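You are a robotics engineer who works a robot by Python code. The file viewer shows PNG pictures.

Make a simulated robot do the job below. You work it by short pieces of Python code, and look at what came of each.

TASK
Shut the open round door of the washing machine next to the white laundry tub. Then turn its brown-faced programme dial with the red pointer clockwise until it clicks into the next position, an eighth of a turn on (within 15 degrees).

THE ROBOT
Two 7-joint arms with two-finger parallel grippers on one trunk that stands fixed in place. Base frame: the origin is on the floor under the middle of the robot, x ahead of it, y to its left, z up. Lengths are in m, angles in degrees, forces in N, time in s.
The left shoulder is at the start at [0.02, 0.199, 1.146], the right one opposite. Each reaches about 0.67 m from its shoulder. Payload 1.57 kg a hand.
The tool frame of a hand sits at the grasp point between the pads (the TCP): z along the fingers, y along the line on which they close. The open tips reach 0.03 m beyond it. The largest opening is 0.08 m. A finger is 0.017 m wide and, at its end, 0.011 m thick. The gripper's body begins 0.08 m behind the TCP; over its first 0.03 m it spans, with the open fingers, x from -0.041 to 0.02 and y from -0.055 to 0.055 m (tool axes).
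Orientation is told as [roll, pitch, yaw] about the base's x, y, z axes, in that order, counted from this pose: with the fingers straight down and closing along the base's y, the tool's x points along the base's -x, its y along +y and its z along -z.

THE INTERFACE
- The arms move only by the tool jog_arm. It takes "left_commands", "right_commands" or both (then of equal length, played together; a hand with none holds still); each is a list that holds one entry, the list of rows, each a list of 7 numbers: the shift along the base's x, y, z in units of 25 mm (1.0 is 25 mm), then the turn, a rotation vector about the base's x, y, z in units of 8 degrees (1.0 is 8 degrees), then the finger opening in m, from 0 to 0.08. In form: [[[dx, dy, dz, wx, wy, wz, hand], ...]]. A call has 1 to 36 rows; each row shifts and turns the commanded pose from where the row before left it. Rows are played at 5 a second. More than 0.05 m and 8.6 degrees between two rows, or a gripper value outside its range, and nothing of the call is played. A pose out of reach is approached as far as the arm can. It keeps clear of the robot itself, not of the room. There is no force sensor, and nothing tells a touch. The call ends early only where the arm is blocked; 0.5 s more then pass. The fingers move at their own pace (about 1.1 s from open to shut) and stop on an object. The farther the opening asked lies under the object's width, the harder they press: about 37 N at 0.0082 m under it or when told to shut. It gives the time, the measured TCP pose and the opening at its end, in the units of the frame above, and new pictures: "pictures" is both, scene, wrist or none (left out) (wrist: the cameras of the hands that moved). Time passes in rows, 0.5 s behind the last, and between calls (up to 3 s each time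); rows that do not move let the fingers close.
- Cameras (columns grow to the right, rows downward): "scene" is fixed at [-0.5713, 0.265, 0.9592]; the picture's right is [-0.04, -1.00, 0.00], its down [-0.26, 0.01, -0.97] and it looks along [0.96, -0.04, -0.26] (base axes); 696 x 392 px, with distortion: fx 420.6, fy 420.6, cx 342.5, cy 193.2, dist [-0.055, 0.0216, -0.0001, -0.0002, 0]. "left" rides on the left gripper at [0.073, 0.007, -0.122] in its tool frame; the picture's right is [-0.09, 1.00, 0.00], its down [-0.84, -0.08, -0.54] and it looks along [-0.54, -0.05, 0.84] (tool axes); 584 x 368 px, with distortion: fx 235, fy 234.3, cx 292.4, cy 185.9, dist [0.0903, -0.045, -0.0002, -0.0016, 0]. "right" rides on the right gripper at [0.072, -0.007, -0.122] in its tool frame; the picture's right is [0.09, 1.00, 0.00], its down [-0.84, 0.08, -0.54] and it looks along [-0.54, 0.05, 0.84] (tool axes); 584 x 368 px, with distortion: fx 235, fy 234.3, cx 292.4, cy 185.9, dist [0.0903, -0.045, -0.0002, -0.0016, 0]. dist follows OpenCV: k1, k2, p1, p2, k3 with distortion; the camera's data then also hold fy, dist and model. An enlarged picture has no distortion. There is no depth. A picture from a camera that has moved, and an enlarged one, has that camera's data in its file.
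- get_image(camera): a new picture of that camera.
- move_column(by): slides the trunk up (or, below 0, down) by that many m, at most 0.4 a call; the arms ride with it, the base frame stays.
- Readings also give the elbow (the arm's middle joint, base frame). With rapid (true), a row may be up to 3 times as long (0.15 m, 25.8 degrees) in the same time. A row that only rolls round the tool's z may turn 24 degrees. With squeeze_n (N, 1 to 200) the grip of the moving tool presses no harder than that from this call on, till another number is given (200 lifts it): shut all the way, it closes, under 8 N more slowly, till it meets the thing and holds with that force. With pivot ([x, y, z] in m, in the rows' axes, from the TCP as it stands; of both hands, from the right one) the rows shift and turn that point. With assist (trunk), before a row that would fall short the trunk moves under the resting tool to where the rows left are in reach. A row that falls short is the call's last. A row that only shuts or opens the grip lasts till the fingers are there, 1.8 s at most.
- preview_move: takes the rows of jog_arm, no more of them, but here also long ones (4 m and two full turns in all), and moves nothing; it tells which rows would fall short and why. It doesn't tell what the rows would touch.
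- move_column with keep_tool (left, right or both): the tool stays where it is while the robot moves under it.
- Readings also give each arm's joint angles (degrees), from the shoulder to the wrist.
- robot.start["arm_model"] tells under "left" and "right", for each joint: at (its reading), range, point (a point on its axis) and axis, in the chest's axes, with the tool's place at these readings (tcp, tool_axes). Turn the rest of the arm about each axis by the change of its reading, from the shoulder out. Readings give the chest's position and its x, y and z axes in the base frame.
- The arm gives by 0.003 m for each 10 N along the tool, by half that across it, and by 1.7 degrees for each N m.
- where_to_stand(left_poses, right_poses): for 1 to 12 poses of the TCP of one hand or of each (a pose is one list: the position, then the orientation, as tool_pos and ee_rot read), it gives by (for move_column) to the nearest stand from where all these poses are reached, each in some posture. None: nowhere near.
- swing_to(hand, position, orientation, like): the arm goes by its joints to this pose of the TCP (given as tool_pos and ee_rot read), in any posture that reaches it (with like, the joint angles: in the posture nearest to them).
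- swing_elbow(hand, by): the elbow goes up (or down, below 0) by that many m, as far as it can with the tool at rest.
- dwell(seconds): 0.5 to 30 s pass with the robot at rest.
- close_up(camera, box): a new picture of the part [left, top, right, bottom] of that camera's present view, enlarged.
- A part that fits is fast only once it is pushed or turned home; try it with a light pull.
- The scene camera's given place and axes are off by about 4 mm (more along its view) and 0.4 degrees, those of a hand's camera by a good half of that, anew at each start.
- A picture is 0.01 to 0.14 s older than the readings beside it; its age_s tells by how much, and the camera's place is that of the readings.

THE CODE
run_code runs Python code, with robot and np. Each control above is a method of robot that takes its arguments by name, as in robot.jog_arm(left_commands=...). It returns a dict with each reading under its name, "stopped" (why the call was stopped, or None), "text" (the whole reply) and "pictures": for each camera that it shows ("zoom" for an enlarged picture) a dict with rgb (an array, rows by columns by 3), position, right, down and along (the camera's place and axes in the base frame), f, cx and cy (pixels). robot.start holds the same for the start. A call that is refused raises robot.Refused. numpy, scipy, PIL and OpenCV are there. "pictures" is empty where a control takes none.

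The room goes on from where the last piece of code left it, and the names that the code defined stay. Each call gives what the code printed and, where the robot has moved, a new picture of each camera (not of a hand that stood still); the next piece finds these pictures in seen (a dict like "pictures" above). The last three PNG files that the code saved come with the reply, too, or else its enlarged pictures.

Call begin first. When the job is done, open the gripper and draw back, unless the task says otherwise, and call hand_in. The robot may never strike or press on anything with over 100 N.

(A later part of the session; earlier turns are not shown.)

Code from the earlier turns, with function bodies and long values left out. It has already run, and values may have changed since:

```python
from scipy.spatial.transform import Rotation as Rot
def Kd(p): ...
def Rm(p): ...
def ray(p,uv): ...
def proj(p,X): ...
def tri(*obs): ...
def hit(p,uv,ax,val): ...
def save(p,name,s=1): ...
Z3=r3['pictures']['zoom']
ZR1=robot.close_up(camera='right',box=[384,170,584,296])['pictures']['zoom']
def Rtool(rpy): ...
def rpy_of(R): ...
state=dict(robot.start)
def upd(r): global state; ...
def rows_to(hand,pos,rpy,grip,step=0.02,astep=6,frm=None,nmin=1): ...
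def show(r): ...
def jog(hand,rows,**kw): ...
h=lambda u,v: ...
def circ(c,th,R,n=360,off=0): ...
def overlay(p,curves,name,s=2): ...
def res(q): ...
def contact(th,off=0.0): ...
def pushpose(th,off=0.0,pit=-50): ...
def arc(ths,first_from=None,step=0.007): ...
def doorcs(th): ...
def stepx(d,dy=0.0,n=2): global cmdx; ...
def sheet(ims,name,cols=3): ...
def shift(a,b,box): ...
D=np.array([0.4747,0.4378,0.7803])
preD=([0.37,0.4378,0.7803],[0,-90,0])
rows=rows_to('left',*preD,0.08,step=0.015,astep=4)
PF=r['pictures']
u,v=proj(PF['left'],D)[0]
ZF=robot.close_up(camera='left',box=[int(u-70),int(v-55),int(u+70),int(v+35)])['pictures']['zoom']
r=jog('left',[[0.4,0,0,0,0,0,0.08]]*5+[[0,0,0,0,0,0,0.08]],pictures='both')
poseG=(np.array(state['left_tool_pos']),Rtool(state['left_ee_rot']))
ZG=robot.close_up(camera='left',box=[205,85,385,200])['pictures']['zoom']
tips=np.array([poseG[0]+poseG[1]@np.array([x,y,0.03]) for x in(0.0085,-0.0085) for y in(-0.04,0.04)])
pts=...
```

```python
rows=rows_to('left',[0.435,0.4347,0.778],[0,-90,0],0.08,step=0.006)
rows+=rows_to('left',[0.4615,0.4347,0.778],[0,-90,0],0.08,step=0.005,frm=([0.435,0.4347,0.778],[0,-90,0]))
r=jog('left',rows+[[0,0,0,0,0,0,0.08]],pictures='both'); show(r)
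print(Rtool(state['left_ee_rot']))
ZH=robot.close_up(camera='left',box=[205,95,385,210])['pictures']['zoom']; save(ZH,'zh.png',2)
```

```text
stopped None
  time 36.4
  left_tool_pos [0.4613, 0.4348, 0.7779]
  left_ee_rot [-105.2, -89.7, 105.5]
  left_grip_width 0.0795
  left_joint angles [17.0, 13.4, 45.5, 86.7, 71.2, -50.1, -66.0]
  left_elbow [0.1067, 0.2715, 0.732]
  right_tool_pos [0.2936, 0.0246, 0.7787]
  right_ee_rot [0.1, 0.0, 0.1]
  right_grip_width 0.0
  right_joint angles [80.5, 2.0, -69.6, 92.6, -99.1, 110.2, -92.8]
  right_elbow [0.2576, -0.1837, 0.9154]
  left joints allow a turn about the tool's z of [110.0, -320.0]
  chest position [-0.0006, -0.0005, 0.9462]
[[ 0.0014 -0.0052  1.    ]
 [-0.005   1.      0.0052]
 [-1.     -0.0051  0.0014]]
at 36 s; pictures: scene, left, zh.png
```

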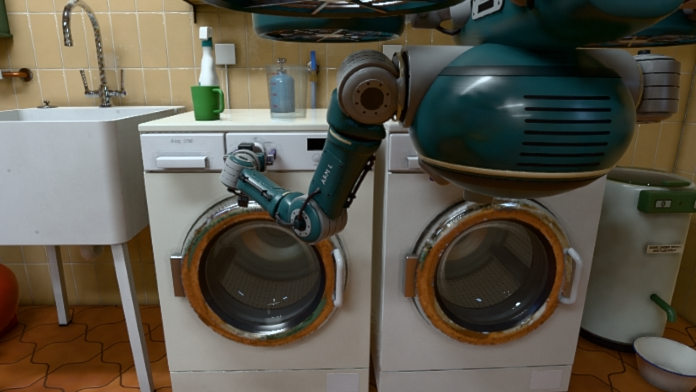

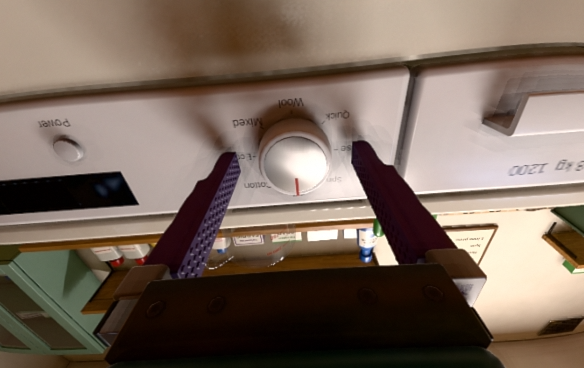

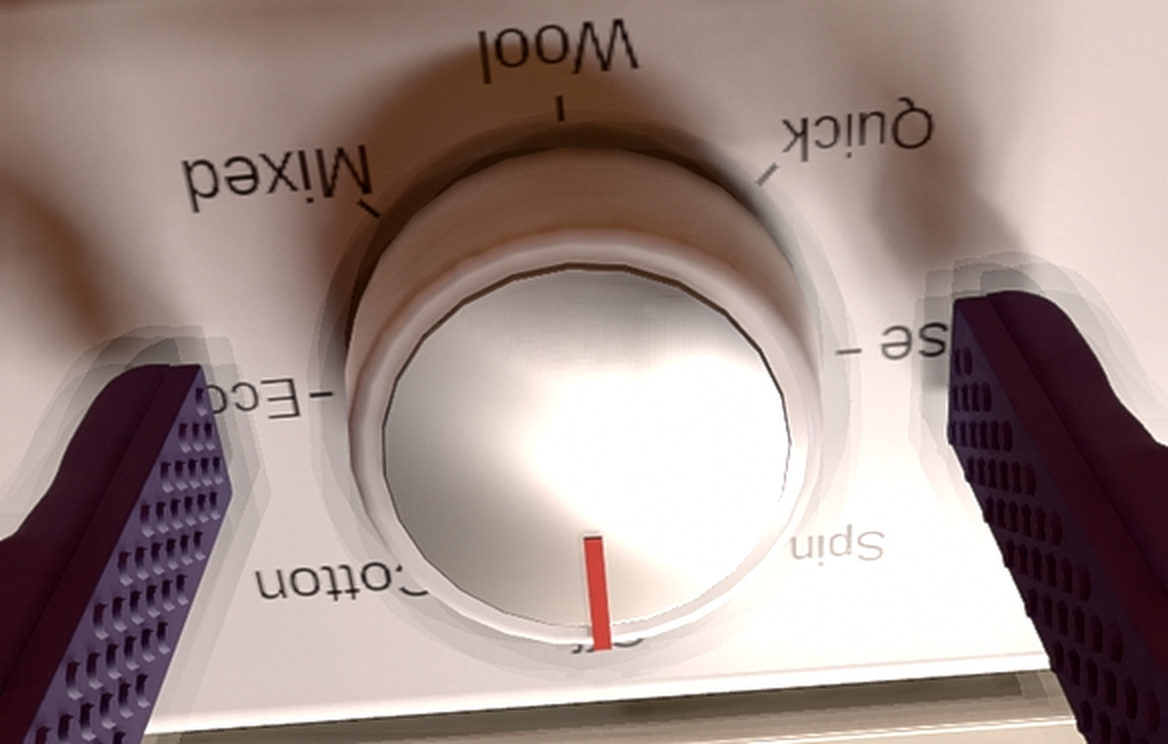

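```python
r=jog('left',[[0,0,0,0,0,0,0.06]]);
r=jog('left',[[0,0,0,0,0,0,0.0]]+[[0,0,0,0,0,0,0.0]]*2,squeeze_n=22,pictures='both'); show(r)
ZI=robot.close_up(camera='left',box=[205,95,385,210])['pictures']['zoom']; save(ZI,'zi.png',2)
```

```text
stopped None
  time 38.9
  left_tool_pos [0.4614, 0.4353, 0.7779]
  left_ee_rot [-105.6, -89.7, 105.9]
  left_grip_width 0.0512
  left_joint angles [17.0, 13.4, 45.5, 86.7, 71.2, -50.1, -66.0]
  left_elbow [0.1067, 0.2715, 0.732]
  right_tool_pos [0.2936, 0.0249, 0.7788]
  right_ee_rot [0.1, 0.0, 0.1]
  right_grip_width 0.0
  right_joint angles [80.5, 2.0, -69.6, 92.6, -99.1, 110.2, -92.8]
  right_elbow [0.2576, -0.1837, 0.9154]
  left joints allow a turn about the tool's z of [110.0, -320.0]
  chest position [-0.0006, -0.0002, 0.9462]
at 39 s; pictures: scene, left, zi.png
```

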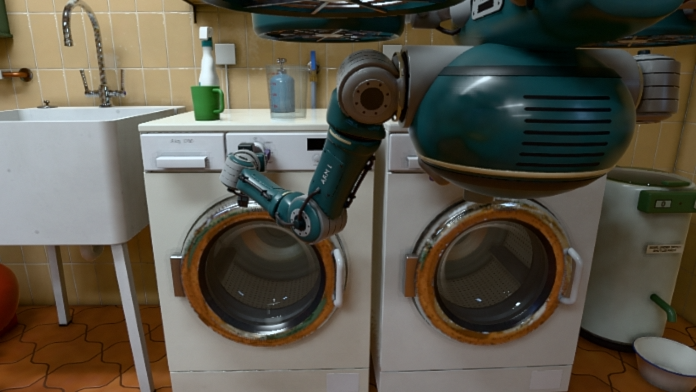

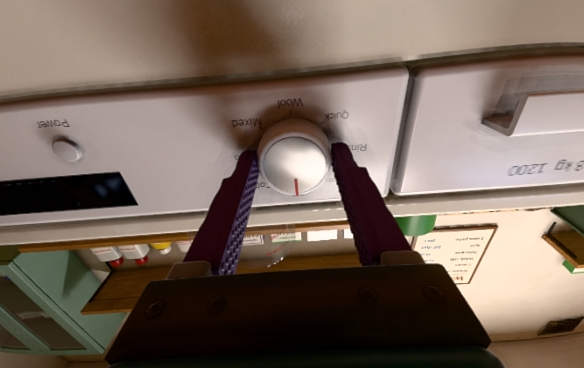

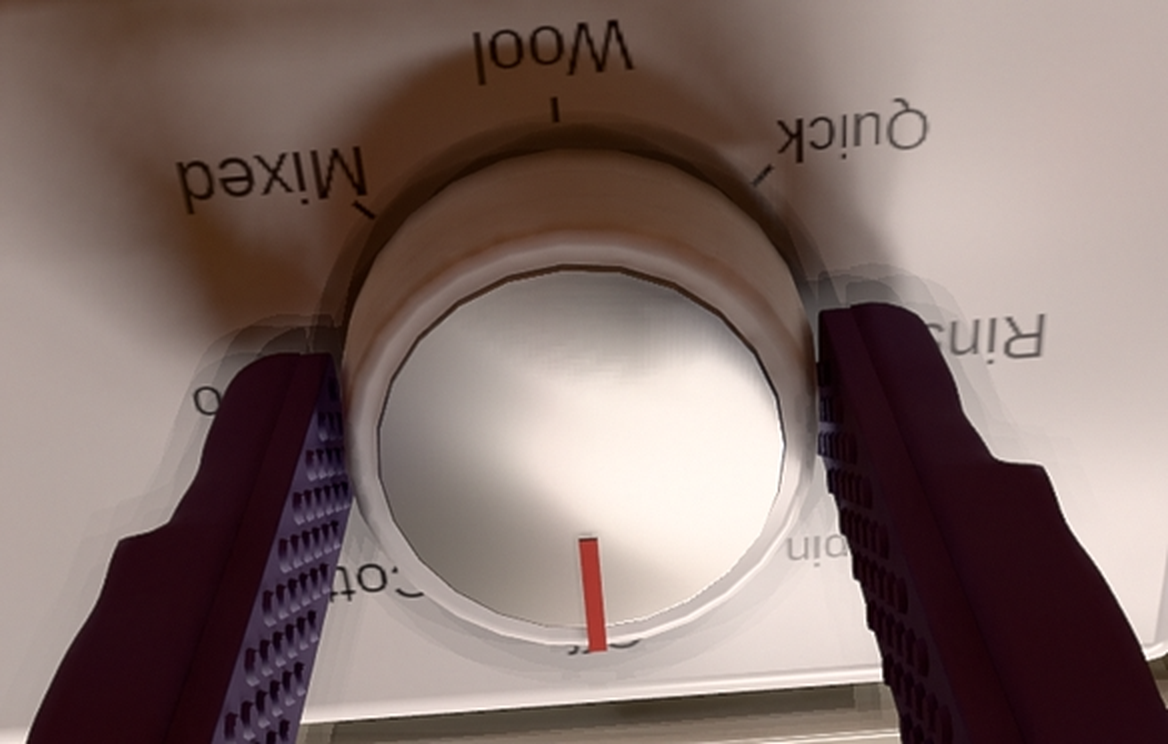

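```python
Rg=Rtool(state['left_ee_rot'])
r=jog('left',[[0,0,0,0.5,0,0,0.0]]*5+[[0,0,0,0,0,0,0.0]],pictures='both'); show(r)
print('turned',Rot.from_matrix(Rtool(state['left_ee_rot'])@Rg.T).as_rotvec(degrees=True))
ZJ=robot.close_up(camera='left',box=[205,95,385,210])['pictures']['zoom']; save(ZJ,'zj.png',2)
```

```text
stopped None
  time 40.3
  left_tool_pos [0.4614, 0.4351, 0.7776]
  left_ee_rot [91.6, -70.0, -91.4]
  left_grip_width 0.0512
  left_joint angles [15.1, 15.2, 43.1, 86.2, 74.3, -47.3, -86.4]
  left_elbow [0.0996, 0.2786, 0.7357]
  right_tool_pos [0.2938, 0.025, 0.7793]
  right_ee_rot [0.1, 0.0, 0.1]
  right_grip_width 0.0
  right_joint angles [80.5, 2.0, -69.6, 92.6, -99.1, 110.2, -92.8]
  right_elbow [0.2576, -0.1837, 0.9154]
  left joints allow a turn about the tool's z of [90.0, -340.0]
  chest position [-0.0005, -0.0001, 0.9462]
turned [20.283  -0.3901 -0.0835]
at 40 s; pictures: scene, left, zj.png
```

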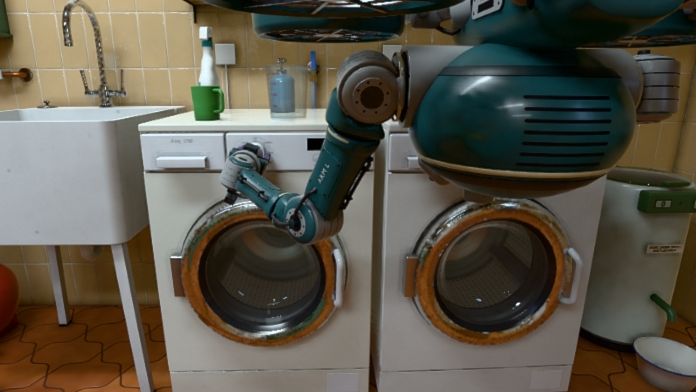

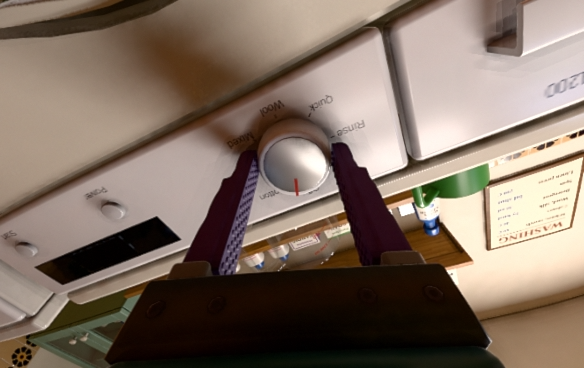

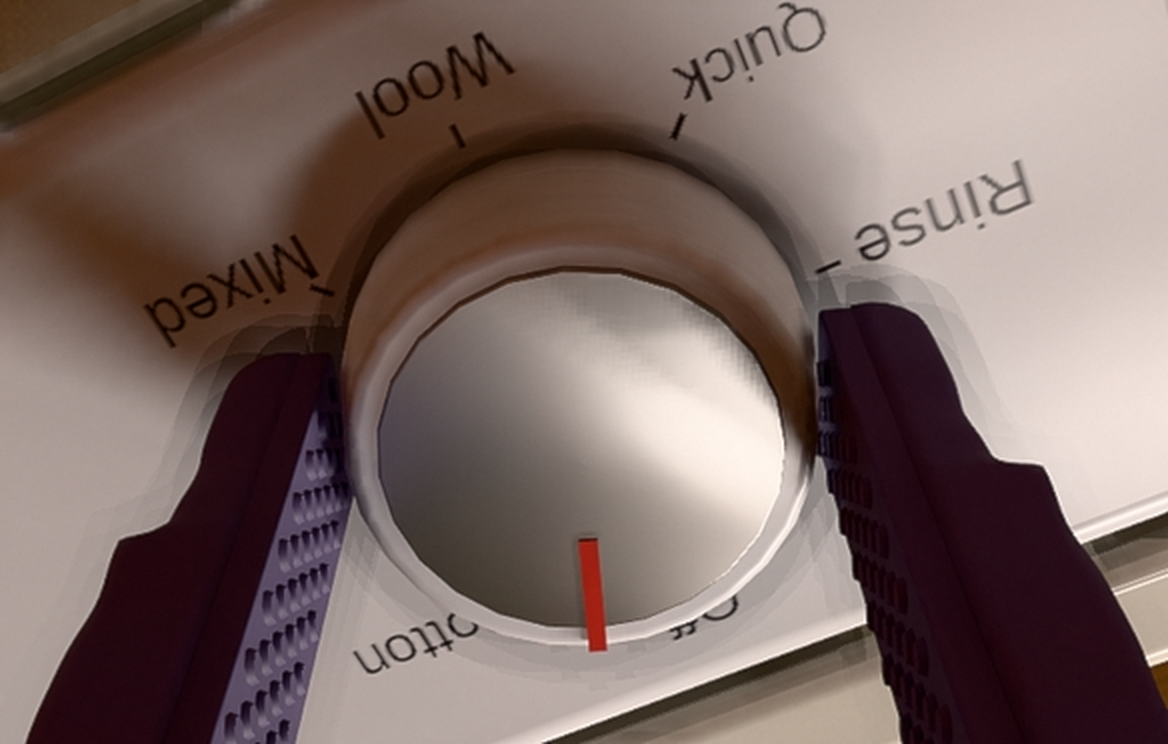

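```python
r=jog('left',[[0,0,0,25/6/8,0,0,0.0]]*6+[[0,0,0,0,0,0,0.0]],pictures='both'); show(r)
print('turned',Rot.from_matrix(Rtool(state['left_ee_rot'])@Rg.T).as_rotvec(degrees=True))
ZK=robot.close_up(camera='left',box=[205,95,385,210])['pictures']['zoom']; save(ZK,'zk.png',2)
```

```text
stopped None
  time 41.7
  left_tool_pos [0.4614, 0.4347, 0.7776]
  left_ee_rot [90.3, -45.3, -90.0]
  left_grip_width 0.0512
  left_joint angles [12.9, 17.5, 40.0, 86.7, 75.8, -44.1, -109.0]
  left_elbow [0.0878, 0.2879, 0.7339]
  right_tool_pos [0.2937, 0.0249, 0.7792]
  right_ee_rot [0.1, 0.0, 0.1]
  right_grip_width 0.0
  right_joint angles [80.5, 2.0, -69.6, 92.6, -99.1, 110.2, -92.8]
  right_elbow [0.2576, -0.1837, 0.9154]
  left joints allow a turn about the tool's z of [60.0, -360.0]
  chest position [-0.0006, -0.0001, 0.9461]
turned [44.9885  0.078   0.0321]
at 42 s; pictures: scene, left, zk.png
```

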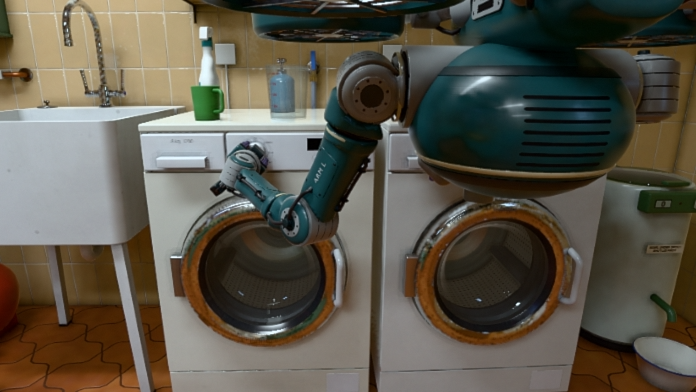

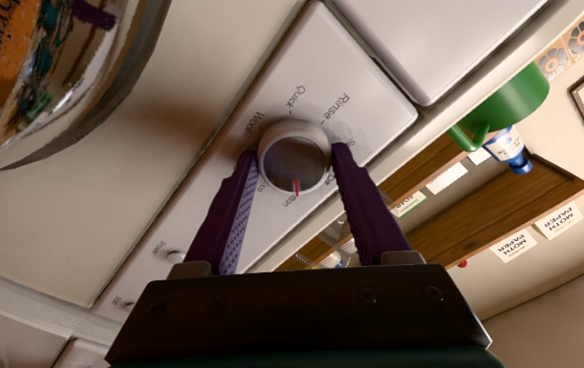

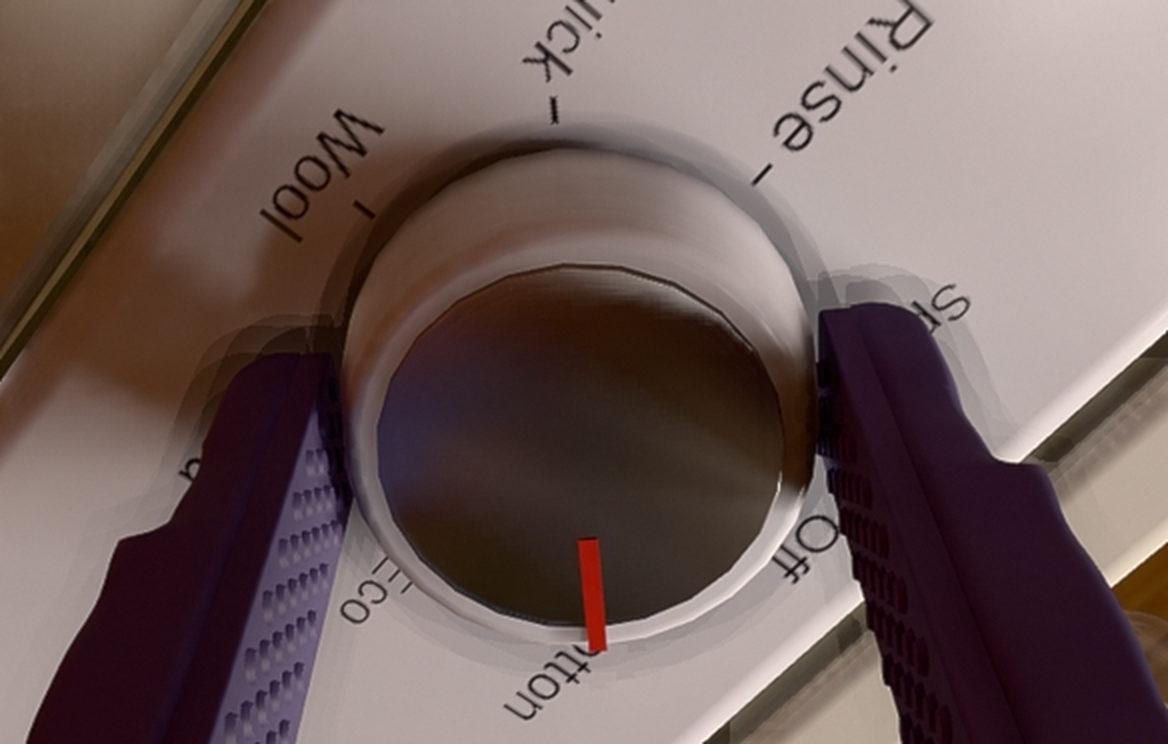

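```python
r=jog('left',[[0,0,0,0,0,0,0.08]],squeeze_n=200); r=jog('left',[[0,0,0,0,0,0,0.08]]*2); print(r['left_grip_width'])
assert r['left_grip_width']>0.075
r=jog('left',[[-0.3,0,0,0,0,0,0.08]]*4+[[-0.6,0,0,0,0,0,0.08]]*5)
rows=rows_to('left',[0.27,0.46,0.76],[0,-60,0],0.08,step=0.015,astep=5)
print(robot.preview_move(left_commands=[rows])['text'])
r=jog('left',rows); 
r=jog('right',[[0,0,0,0,0,0,0.08]])
r=upd(robot.move_column(by=0.2)); show(r)
r=upd(robot.dwell(seconds=2))
ZM=robot.close_up(camera='scene',box=[215,125,295,180])['pictures']['zoom']
ZN=robot.close_up(camera='scene',box=[130,110,390,257])['pictures']['zoom']
ZO=robot.close_up(camera='scene',box=[150,175,610,380])['pictures']['zoom']
```

```text
0.0798
every row is in reach
stopped None
  time 53.2
  left_tool_pos [0.2681, 0.459, 0.9604]
  left_ee_rot [0.4, -59.9, 0.0]
  left_grip_width 0.0798
  left_joint angles [-18.2, 23.9, 67.4, 118.7, 71.6, -80.0, -33.6]
  left_elbow [-0.0374, 0.3175, 0.9415]
  right_tool_pos [0.2947, 0.0256, 0.9773]
  right_ee_rot [0.1, 0.0, 0.1]
  right_grip_width 0.0794
  right_joint angles [80.5, 1.9, -69.6, 92.5, -99.2, 110.3, -92.8]
  right_elbow [0.2588, -0.1838, 1.1118]
  chest position [-0.0, -0.0006, 1.1453]
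at 55 s; pictures: scene, right, left, 094_zoom.png, 095_zoom.png, 096_zoom.png
```

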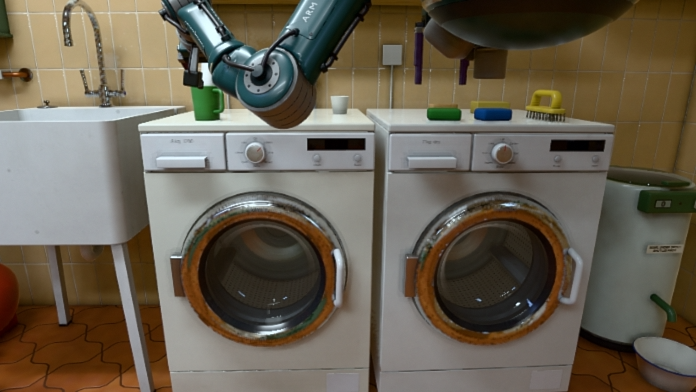

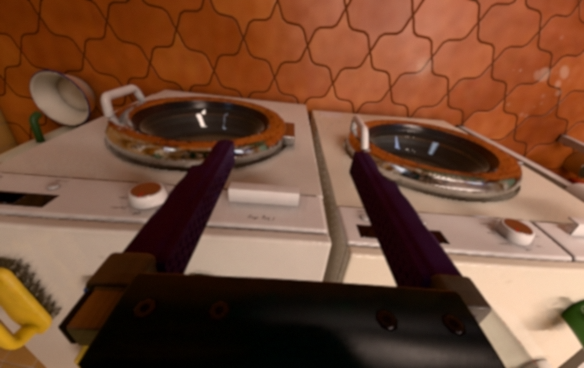

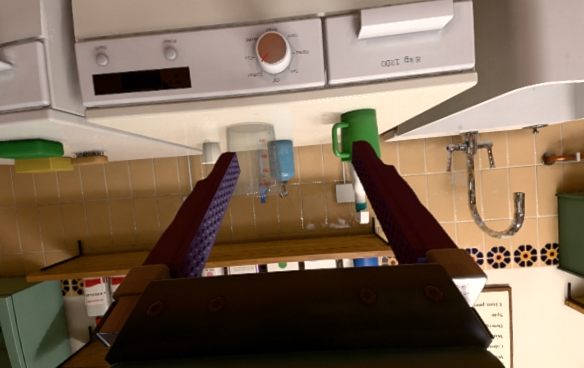

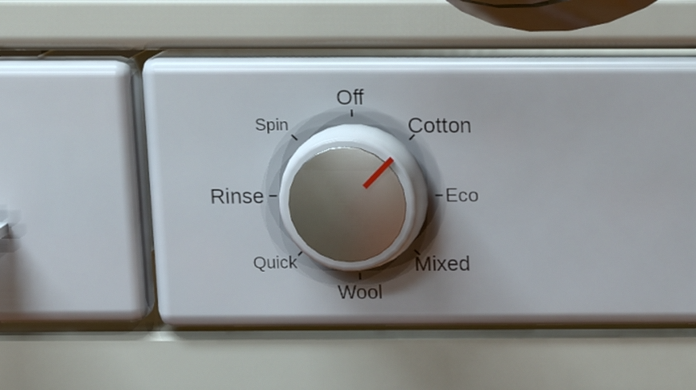

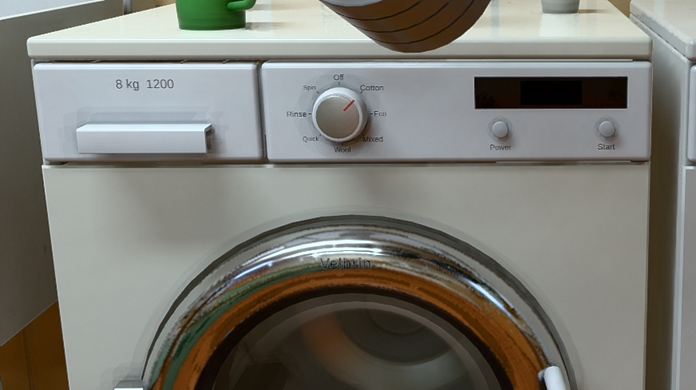

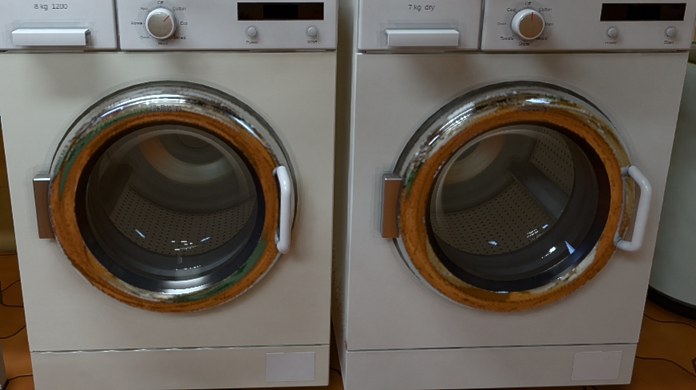

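Request:
hand_in()

```text
Handed in.
```

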